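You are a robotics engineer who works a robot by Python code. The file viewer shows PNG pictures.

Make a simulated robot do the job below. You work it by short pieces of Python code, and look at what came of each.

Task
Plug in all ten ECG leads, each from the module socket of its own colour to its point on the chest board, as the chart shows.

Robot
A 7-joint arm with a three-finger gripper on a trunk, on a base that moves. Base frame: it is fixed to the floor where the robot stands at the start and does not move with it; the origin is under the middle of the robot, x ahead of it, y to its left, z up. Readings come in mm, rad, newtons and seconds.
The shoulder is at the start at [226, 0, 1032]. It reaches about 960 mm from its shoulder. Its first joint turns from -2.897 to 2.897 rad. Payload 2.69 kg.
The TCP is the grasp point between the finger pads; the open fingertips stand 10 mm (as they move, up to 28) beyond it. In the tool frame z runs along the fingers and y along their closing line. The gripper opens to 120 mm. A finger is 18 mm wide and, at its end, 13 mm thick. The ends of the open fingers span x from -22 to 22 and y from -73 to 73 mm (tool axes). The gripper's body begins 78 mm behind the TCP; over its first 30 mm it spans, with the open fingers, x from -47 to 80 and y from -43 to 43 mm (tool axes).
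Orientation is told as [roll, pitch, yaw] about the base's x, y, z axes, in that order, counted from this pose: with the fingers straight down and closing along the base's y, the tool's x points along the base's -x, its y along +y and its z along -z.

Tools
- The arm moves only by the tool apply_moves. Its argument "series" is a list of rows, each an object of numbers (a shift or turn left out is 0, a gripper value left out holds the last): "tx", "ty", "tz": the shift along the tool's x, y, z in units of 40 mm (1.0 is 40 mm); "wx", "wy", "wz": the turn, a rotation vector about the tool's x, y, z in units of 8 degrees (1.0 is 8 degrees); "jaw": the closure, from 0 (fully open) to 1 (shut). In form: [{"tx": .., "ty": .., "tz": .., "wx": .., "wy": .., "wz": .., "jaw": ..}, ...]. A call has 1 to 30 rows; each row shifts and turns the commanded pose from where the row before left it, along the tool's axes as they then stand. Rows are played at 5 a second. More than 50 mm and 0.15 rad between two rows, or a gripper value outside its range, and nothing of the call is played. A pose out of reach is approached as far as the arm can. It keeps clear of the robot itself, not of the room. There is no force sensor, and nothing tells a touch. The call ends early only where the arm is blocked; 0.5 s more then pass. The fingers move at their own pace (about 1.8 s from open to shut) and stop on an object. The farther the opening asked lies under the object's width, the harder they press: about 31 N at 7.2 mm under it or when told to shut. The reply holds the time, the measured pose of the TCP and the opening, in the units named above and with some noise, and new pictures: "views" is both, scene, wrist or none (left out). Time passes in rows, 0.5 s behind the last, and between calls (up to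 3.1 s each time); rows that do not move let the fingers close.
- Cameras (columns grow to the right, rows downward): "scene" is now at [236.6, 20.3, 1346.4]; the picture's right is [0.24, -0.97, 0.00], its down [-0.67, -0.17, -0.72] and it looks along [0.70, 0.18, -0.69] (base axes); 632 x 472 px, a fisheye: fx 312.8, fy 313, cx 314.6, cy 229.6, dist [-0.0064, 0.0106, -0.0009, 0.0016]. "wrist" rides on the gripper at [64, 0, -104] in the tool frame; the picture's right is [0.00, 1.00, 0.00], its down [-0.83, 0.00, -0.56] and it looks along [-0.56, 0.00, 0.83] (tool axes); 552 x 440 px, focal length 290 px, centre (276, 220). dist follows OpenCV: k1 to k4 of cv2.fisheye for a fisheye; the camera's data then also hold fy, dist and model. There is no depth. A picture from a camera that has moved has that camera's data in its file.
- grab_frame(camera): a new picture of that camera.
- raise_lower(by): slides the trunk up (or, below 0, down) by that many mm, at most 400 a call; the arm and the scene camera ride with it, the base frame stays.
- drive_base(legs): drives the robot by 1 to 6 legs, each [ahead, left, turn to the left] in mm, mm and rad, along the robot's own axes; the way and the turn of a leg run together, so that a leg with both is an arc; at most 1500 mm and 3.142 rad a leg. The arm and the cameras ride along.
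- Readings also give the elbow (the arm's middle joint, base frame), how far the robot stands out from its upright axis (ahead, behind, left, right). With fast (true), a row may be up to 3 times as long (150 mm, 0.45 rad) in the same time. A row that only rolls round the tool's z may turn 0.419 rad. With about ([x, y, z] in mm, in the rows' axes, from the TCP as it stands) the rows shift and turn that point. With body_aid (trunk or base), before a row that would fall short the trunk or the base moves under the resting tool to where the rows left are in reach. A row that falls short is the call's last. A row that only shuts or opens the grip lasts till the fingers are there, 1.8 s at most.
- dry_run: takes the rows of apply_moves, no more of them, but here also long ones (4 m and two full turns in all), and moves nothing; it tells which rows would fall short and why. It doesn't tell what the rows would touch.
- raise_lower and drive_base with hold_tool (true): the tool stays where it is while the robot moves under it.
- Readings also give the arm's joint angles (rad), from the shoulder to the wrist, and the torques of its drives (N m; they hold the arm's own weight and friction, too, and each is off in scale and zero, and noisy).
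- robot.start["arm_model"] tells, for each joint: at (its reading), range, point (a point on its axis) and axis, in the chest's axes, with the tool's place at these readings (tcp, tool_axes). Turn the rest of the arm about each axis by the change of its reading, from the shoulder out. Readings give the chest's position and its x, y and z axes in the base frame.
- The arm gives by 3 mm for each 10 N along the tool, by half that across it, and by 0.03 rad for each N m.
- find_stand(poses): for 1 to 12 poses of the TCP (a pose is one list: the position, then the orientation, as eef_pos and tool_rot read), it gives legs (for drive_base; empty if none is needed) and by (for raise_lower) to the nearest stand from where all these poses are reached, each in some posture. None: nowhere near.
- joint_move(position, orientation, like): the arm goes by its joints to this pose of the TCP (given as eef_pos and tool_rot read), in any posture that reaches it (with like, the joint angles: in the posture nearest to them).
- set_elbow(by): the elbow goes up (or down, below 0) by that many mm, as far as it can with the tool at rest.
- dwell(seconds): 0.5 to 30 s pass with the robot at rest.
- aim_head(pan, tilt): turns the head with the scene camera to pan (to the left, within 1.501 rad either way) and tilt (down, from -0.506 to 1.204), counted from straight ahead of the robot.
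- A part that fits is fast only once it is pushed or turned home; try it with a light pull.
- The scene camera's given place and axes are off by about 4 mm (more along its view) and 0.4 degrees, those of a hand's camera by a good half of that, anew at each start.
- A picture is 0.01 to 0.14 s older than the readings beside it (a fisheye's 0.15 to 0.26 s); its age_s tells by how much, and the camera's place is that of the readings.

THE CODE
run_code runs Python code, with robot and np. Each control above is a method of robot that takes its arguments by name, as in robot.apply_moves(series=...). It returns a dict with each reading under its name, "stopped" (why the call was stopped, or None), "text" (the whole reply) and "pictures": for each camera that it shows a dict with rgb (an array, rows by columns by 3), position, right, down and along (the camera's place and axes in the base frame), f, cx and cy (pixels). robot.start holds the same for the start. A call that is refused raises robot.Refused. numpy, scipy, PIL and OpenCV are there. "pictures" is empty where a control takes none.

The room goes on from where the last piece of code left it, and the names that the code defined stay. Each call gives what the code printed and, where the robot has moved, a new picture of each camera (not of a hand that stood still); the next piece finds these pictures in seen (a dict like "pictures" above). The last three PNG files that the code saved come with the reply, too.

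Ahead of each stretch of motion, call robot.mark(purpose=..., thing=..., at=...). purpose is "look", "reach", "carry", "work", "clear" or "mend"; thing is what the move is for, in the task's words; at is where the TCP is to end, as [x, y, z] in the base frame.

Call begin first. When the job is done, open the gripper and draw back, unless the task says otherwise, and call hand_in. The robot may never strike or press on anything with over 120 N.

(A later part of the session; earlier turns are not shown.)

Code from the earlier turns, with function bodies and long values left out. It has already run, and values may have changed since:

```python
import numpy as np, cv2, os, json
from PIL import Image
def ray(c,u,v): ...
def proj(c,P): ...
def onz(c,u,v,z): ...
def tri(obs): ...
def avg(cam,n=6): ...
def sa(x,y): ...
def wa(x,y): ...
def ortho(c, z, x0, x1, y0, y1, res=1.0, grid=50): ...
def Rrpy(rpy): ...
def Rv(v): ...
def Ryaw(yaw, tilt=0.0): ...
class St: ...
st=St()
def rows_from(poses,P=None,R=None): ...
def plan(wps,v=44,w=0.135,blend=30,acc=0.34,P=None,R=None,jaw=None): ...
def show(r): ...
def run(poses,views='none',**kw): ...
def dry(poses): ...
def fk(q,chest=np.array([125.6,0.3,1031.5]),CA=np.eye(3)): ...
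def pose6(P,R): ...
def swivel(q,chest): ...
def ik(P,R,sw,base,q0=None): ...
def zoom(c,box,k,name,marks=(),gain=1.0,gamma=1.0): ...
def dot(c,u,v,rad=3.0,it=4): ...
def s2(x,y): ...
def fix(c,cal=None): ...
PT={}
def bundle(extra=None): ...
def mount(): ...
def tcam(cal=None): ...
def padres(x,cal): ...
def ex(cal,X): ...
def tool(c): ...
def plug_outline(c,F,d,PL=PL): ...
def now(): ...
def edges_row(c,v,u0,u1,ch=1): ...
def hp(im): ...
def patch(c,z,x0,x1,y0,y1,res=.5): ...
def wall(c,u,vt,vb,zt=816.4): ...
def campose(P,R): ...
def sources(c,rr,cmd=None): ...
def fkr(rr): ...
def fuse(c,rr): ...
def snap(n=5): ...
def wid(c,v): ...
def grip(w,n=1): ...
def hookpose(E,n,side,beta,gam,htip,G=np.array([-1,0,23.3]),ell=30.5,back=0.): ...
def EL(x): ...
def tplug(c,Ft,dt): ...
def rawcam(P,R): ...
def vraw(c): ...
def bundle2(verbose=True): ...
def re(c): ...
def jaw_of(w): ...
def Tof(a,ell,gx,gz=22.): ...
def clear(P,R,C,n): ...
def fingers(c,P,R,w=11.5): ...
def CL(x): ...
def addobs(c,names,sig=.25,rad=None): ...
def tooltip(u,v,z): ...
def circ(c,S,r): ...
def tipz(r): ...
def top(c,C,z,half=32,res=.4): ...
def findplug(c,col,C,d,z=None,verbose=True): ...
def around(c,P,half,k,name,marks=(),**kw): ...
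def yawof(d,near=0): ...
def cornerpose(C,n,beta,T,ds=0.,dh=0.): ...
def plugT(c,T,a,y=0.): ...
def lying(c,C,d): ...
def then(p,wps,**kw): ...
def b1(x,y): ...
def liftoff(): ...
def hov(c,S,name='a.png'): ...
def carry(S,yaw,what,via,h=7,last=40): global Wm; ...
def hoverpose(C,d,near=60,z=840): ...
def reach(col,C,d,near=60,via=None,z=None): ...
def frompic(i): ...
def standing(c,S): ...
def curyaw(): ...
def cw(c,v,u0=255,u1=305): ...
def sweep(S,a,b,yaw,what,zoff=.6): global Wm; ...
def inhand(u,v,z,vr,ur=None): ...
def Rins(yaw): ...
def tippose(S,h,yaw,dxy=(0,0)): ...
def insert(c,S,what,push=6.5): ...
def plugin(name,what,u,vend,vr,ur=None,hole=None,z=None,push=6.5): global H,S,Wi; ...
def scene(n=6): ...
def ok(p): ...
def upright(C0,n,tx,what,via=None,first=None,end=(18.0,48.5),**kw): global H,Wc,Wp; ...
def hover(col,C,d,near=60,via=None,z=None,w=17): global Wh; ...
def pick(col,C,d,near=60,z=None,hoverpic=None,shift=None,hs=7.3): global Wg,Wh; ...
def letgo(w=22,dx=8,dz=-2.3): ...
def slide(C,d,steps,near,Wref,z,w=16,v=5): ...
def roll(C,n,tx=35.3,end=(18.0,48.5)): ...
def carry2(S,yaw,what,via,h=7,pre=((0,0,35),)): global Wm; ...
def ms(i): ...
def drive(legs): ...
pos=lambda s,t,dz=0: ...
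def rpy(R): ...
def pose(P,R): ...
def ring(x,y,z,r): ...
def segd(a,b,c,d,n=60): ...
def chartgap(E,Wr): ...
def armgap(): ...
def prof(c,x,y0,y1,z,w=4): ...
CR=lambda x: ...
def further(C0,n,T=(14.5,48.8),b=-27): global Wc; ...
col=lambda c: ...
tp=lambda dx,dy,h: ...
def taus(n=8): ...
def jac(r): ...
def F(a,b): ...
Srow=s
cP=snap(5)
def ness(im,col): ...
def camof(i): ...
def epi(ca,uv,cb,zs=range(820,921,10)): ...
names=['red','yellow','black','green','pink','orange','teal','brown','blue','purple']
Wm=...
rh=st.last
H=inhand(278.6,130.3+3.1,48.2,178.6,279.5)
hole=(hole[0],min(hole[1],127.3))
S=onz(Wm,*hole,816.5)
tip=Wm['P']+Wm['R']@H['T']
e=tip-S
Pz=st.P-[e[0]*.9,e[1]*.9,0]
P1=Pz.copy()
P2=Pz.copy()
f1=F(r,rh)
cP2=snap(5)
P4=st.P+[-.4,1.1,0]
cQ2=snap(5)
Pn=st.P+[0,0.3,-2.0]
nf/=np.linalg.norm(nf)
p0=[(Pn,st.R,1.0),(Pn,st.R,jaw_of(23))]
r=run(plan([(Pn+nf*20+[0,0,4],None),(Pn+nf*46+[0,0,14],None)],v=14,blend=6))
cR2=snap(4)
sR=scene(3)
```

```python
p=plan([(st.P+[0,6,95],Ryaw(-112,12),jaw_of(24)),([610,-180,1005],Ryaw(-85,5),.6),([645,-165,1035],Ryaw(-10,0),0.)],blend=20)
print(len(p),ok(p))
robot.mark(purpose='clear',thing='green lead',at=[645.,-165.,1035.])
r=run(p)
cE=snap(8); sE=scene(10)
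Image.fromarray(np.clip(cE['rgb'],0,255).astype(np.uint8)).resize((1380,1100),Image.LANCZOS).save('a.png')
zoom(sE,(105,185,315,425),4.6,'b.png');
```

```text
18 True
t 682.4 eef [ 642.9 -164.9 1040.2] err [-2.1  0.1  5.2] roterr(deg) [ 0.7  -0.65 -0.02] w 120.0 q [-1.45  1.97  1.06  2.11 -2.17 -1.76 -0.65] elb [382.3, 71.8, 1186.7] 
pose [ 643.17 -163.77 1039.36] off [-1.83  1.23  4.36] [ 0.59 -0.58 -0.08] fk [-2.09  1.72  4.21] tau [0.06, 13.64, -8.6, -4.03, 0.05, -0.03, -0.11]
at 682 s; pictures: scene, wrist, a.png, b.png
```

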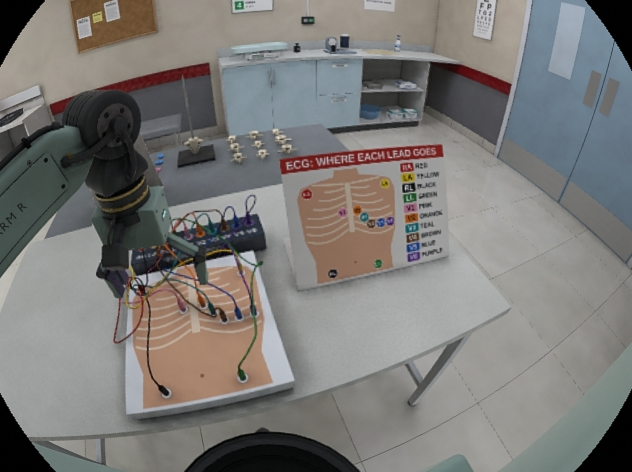

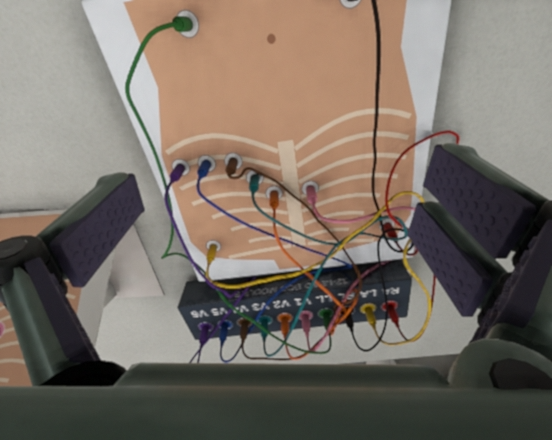

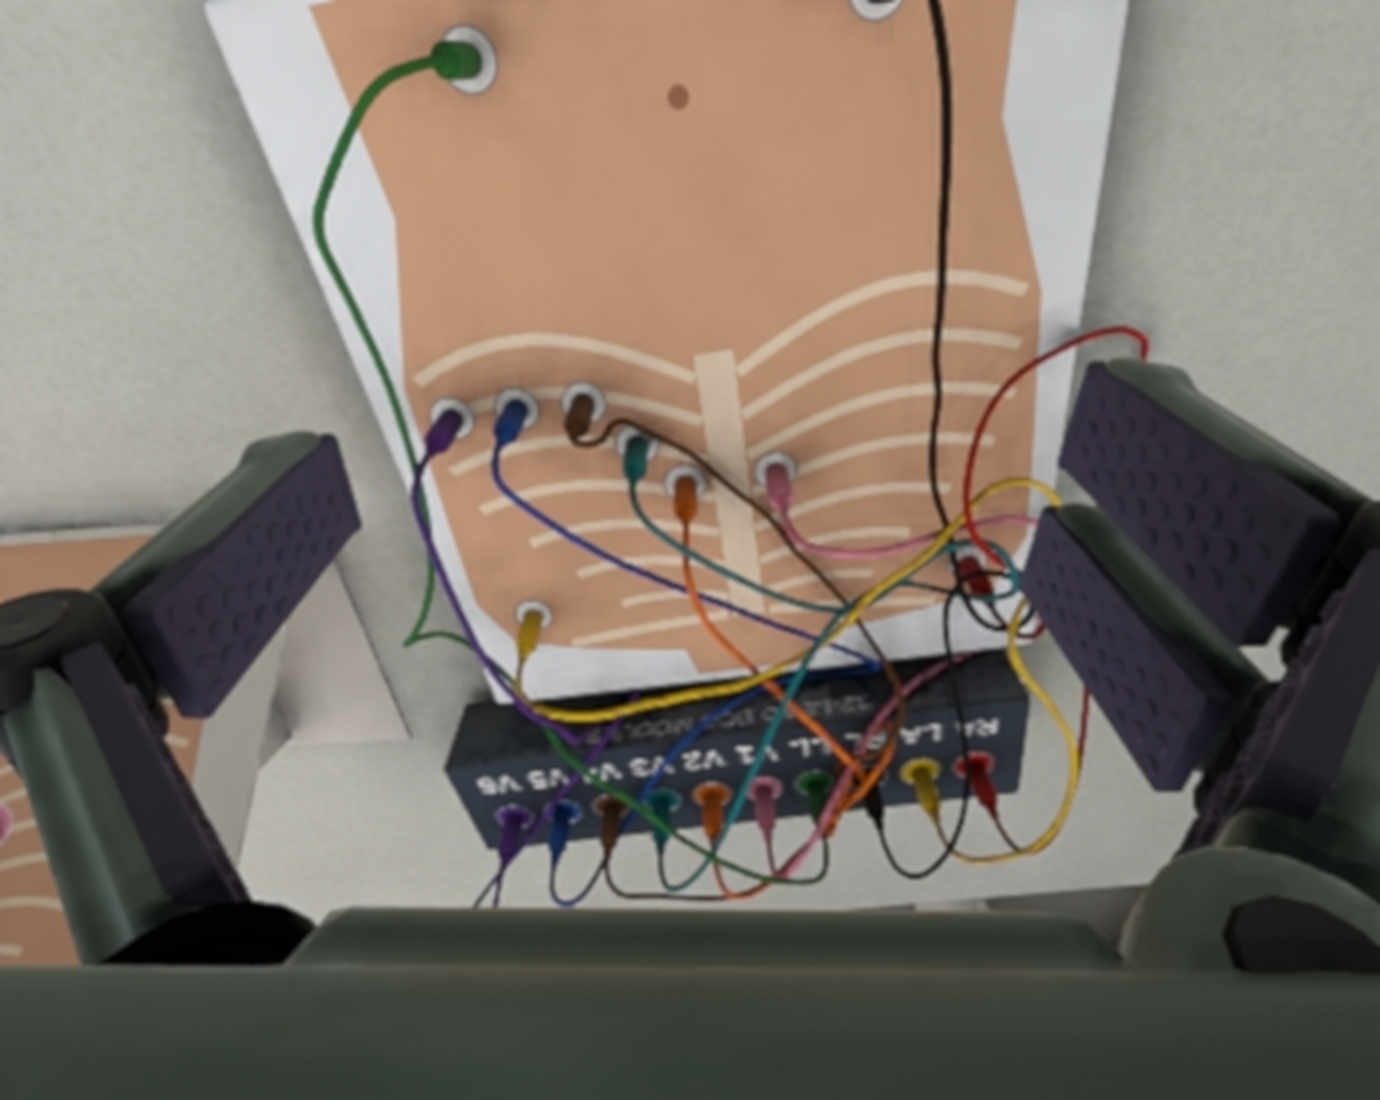

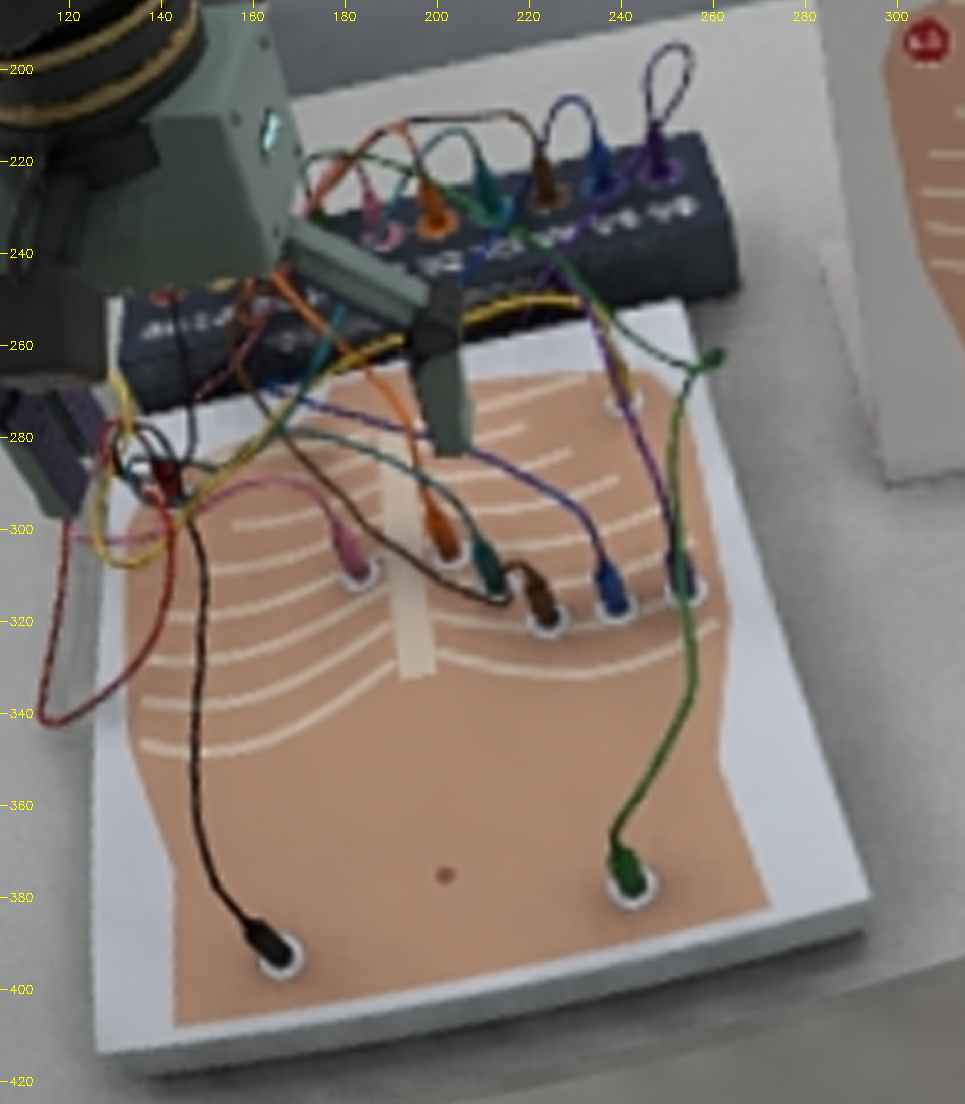

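```python
def tile(c,S,name,k=11,w=13,up=10,dn=26):
    u,v=proj(c,S); u2,v2=proj(c,np.array(S)+[0,0,18]); box=(int(u2-w),int(v2-18),int(u2-w)+2*w,int(v2-18)+36)
    a=zoom(c,box,k,None,gamma=.6); b=zoom(c,box,k,None,gamma=.6,marks=standing(c,S)+[circ(c,S,11)])
    cv2.putText(a,name,(25,385),0,.8,(255,255,255),2); return a,b
T=[tile(cE,np.r_[PT[n][:2],842.2],n) for n in names]
Image.fromarray(np.concatenate([np.concatenate([t[0] for t in T[:5]],1),np.concatenate([t[1] for t in T[:5]],1)],0)).save('a.png')
Image.fromarray(np.concatenate([np.concatenate([t[0] for t in T[5:]],1),np.concatenate([t[1] for t in T[5:]],1)],0)).save('b.png')
bn_=['V1','V2','V3','V4','V5','V6','LA','RA']
T=[tile(cE,PT[n],n) for n in bn_]+[tile(cE,PT['LL'],'LL'),tile(sE,PT['RL'],'RL')]
Image.fromarray(np.concatenate([np.concatenate([t[1] for t in T[:5]],1),np.concatenate([t[1] for t in T[5:]],1)],0)).save('c.png')
```

```text
at 682 s; pictures: a.png, b.png, c.png
```

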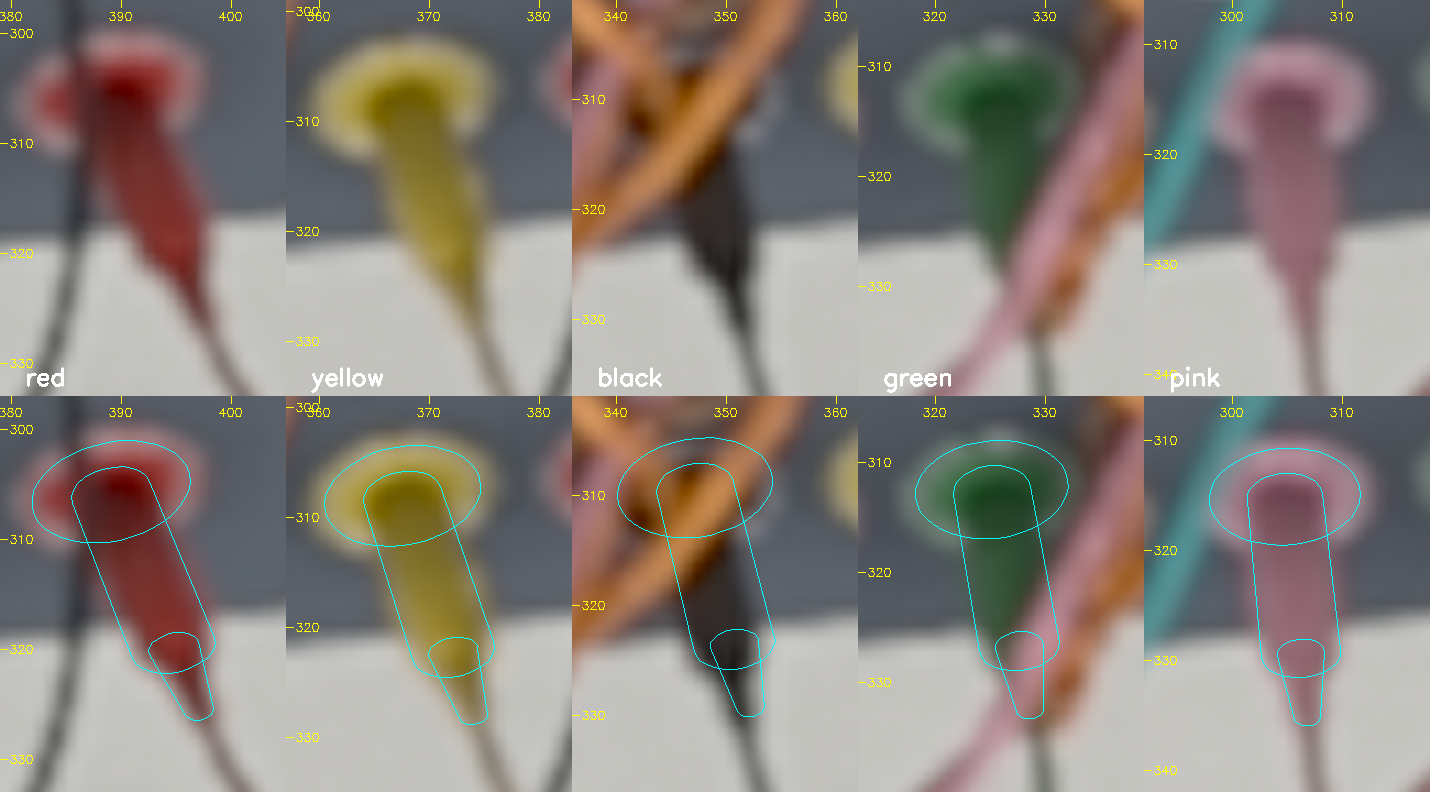

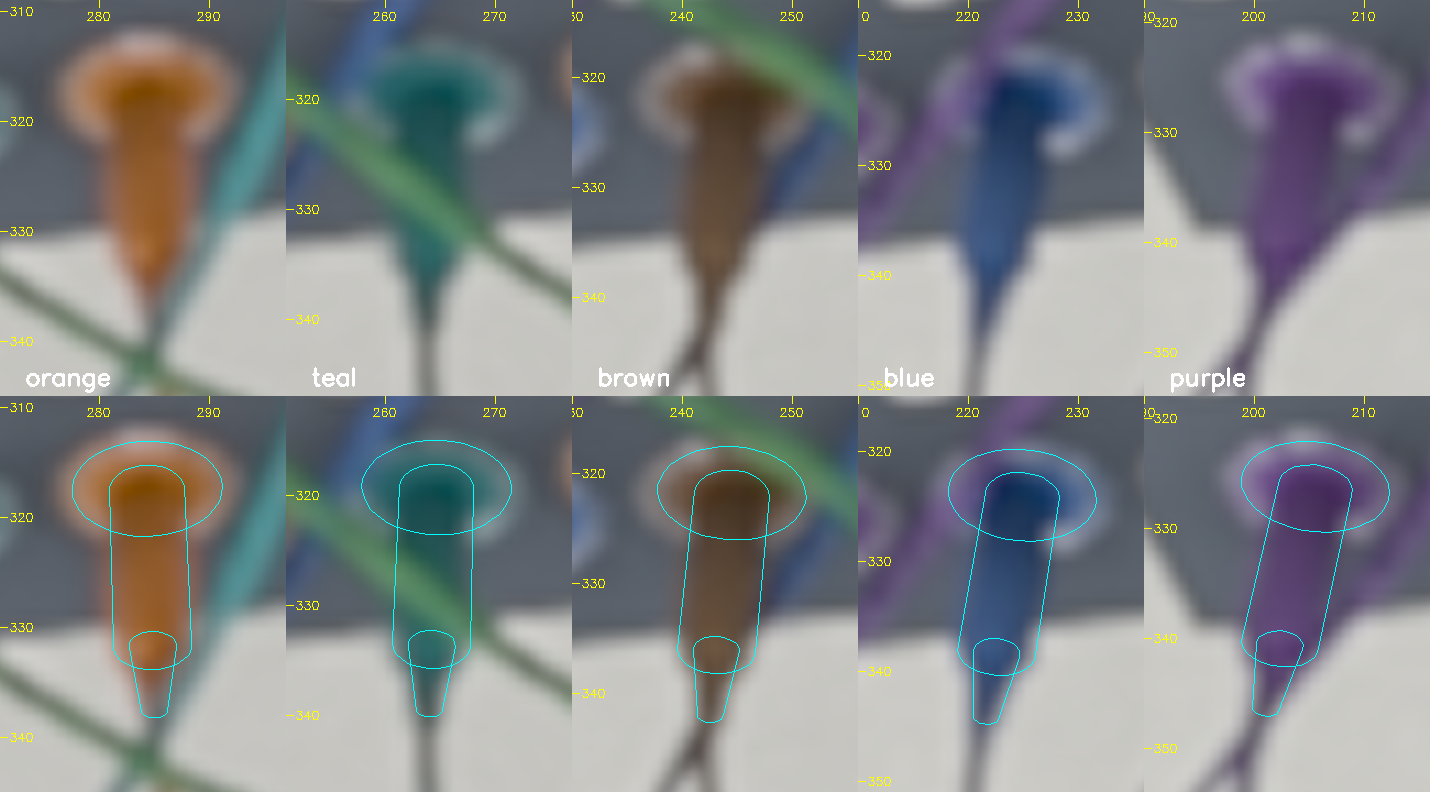

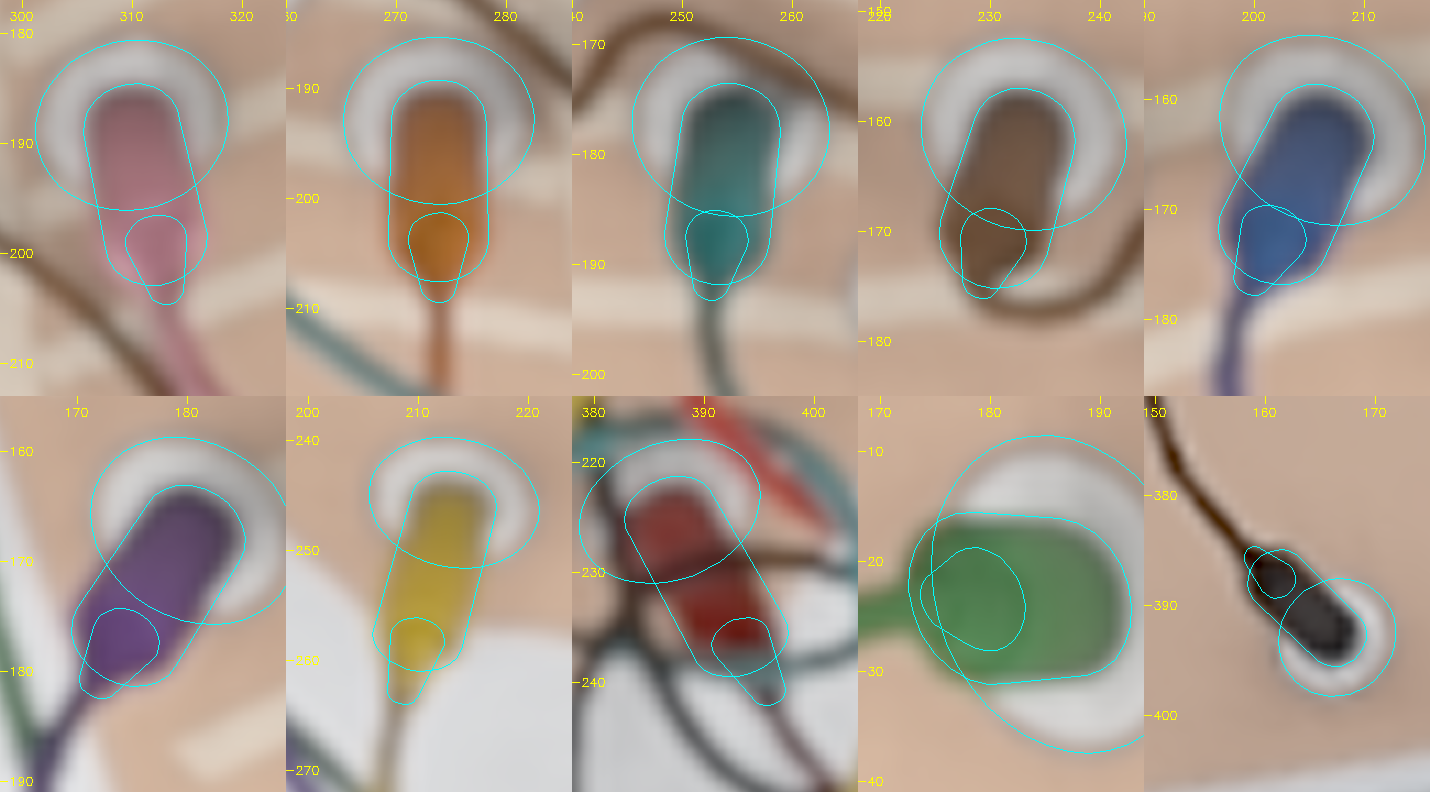

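```python
cE=snap(16)
ims=[]
for n in ['yellow','green','pink','orange','teal']:
    S_=np.r_[PT[n][:2],842.2]
    ims.append(np.concatenate([ortho(c_,842.2,S_[0]-20,S_[0]+50,S_[1]-14,S_[1]+14,res=.1,grid=0)[::-1] for c_ in (cE,)],1))
im=np.concatenate(ims,1); im=(255*(im/255.)**.6).astype(np.uint8)
Image.fromarray(im).save('a.png')
import matplotlib
for n in ['red','yellow','green','pink','orange','teal','brown','blue','purple']:
    S_=np.r_[PT[n][:2],842.2]; dv=S_-cE['position']; dv[2]=0; dv/=np.linalg.norm(dv); t=np.arange(-17,4,1.)
    q=proj(cE,S_+t[:,None]*dv).astype(np.float32); g=cv2.remap(cE['rgb'].astype(np.float32).mean(2),q[None,:,0],q[None,:,1],cv2.INTER_CUBIC)[0]
    print(n.ljust(7),' '.join('%3d'%v for v in g))
```

```text
pose [ 643.17 -163.77 1039.36] off [-1.83  1.23  4.36] [ 0.59 -0.58 -0.08] fk [-2.09  1.72  4.21] tau [0.06, 13.64, -8.6, -4.03, 0.05, -0.03, -0.11]
Traceback (most recent call last):
  File "code256", line 8, in <module>
    import matplotlib
ModuleNotFoundError: No module named 'matplotlib'
at 682 s; pictures: a.png
```

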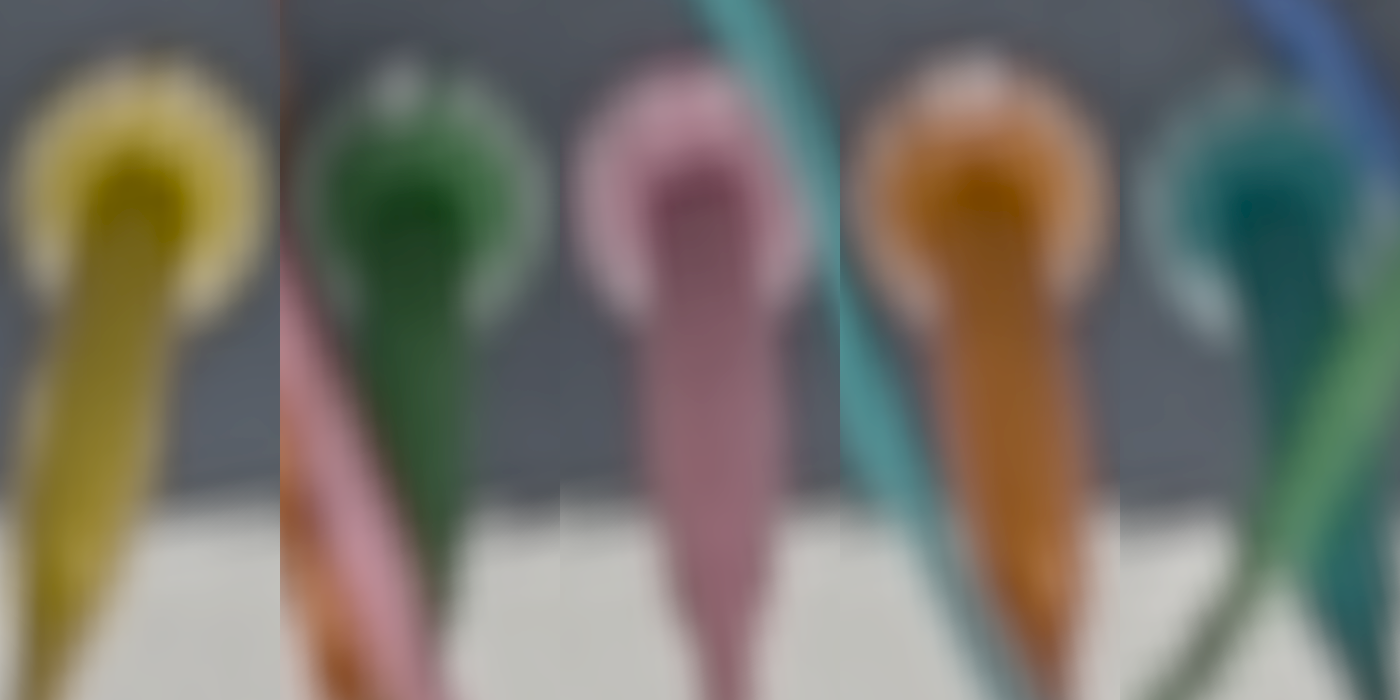

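```python
t=np.arange(-17,5,1.); print('       ',' '.join('%3d'%v for v in t))
for n in ['red','yellow','green','pink','orange','teal','brown','blue','purple']:
    S_=np.r_[PT[n][:2],842.2]; dv=S_-cE['position']; dv[2]=0; dv/=np.linalg.norm(dv)
    q=proj(cE,S_+t[:,None]*dv).astype(np.float32); g=cv2.remap(cE['rgb'].astype(np.float32).mean(2),q[None,:,0],q[None,:,1],cv2.INTER_CUBIC)[0]
    print(n.ljust(7),' '.join('%3d'%v for v in g))
cB=camof(175)
ims=[]
for n in ['black','green','pink','orange','teal']:
    S_=np.r_[PT[n][:2],842.2]; u,v=proj(cB,S_+[0,0,12]); ims.append(zoom(cB,(int(u)-28,int(v)-24,int(u)+28,int(v)+24),5,None,gamma=.6,marks=standing(cB,S_)))
Image.fromarray(np.concatenate(ims,1)).save('a.png')
ims=[]
for s_ in (Srow,sR):
    u,v=proj(s_,np.r_[PT['green'][:2],860]); ims.append(zoom(s_,(int(u)-14,int(v)-24,int(u)+40,int(v)+16),12,None,gamma=.6,marks=sum([standing(s_,np.r_[PT[n][:2],842.2]) for n in ('green','pink','orange')],[])))
Image.fromarray(np.concatenate(ims,1)).save('b.png')
```

```text
-17 -16 -15 -14 -13 -12 -11 -10  -9  -8  -7  -6  -5  -4  -3  -2  -1   0   1   2   3   4
red      27  32  40  51  62  69  70  66  59  53  44  38  33  25  20  16  13  13  13  14  15  16
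yellow   42  41  48  59  73  87  98 104 104  98  91  82  68  57  46  38  36  35  36  38  40  41
green    36  37  38  42  49  54  58  57  53  47  42  36  33  29  24  20  15  13  12  12  13  14
pink     42  40  46  57  71  87  99 109 110 105  99  90  77  67  56  47  43  41  42  44  45  46
orange   41  46  57  73  91 104 112 111 103  92  82  69  59  52  43  39  35  34  35  36  37  38
teal     40  40  41  44  49  54  57  58  56  52  49  44  40  38  33  29  26  23  22  21  22  23
brown    45  47  51  55  58  59  59  56  51  46  38  33  28  24  21  19  17  16  16  17  18  19
blue     41  41  45  51  60  69  75  75  71  63  54  45  36  29  26  22  20  20  20  21  21  22
purple   46  48  52  60  68  75  80  79  74  69  62  54  48  43  37  34  31  29  29  29  30  30
at 682 s; pictures: a.png, b.png
```

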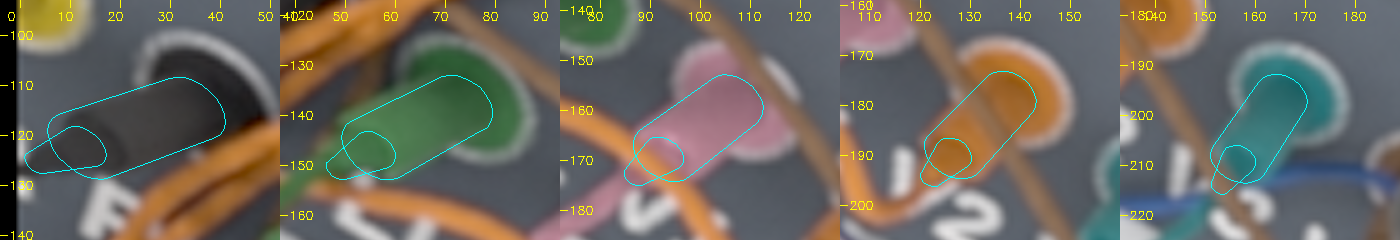

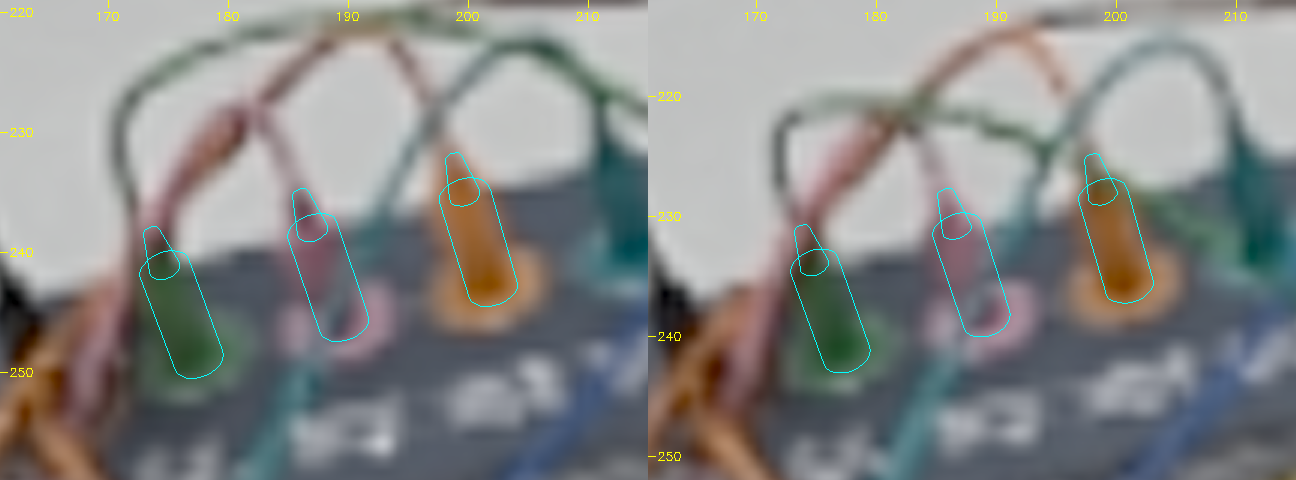

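Request:
hand_in()

```text
Handed in.
```

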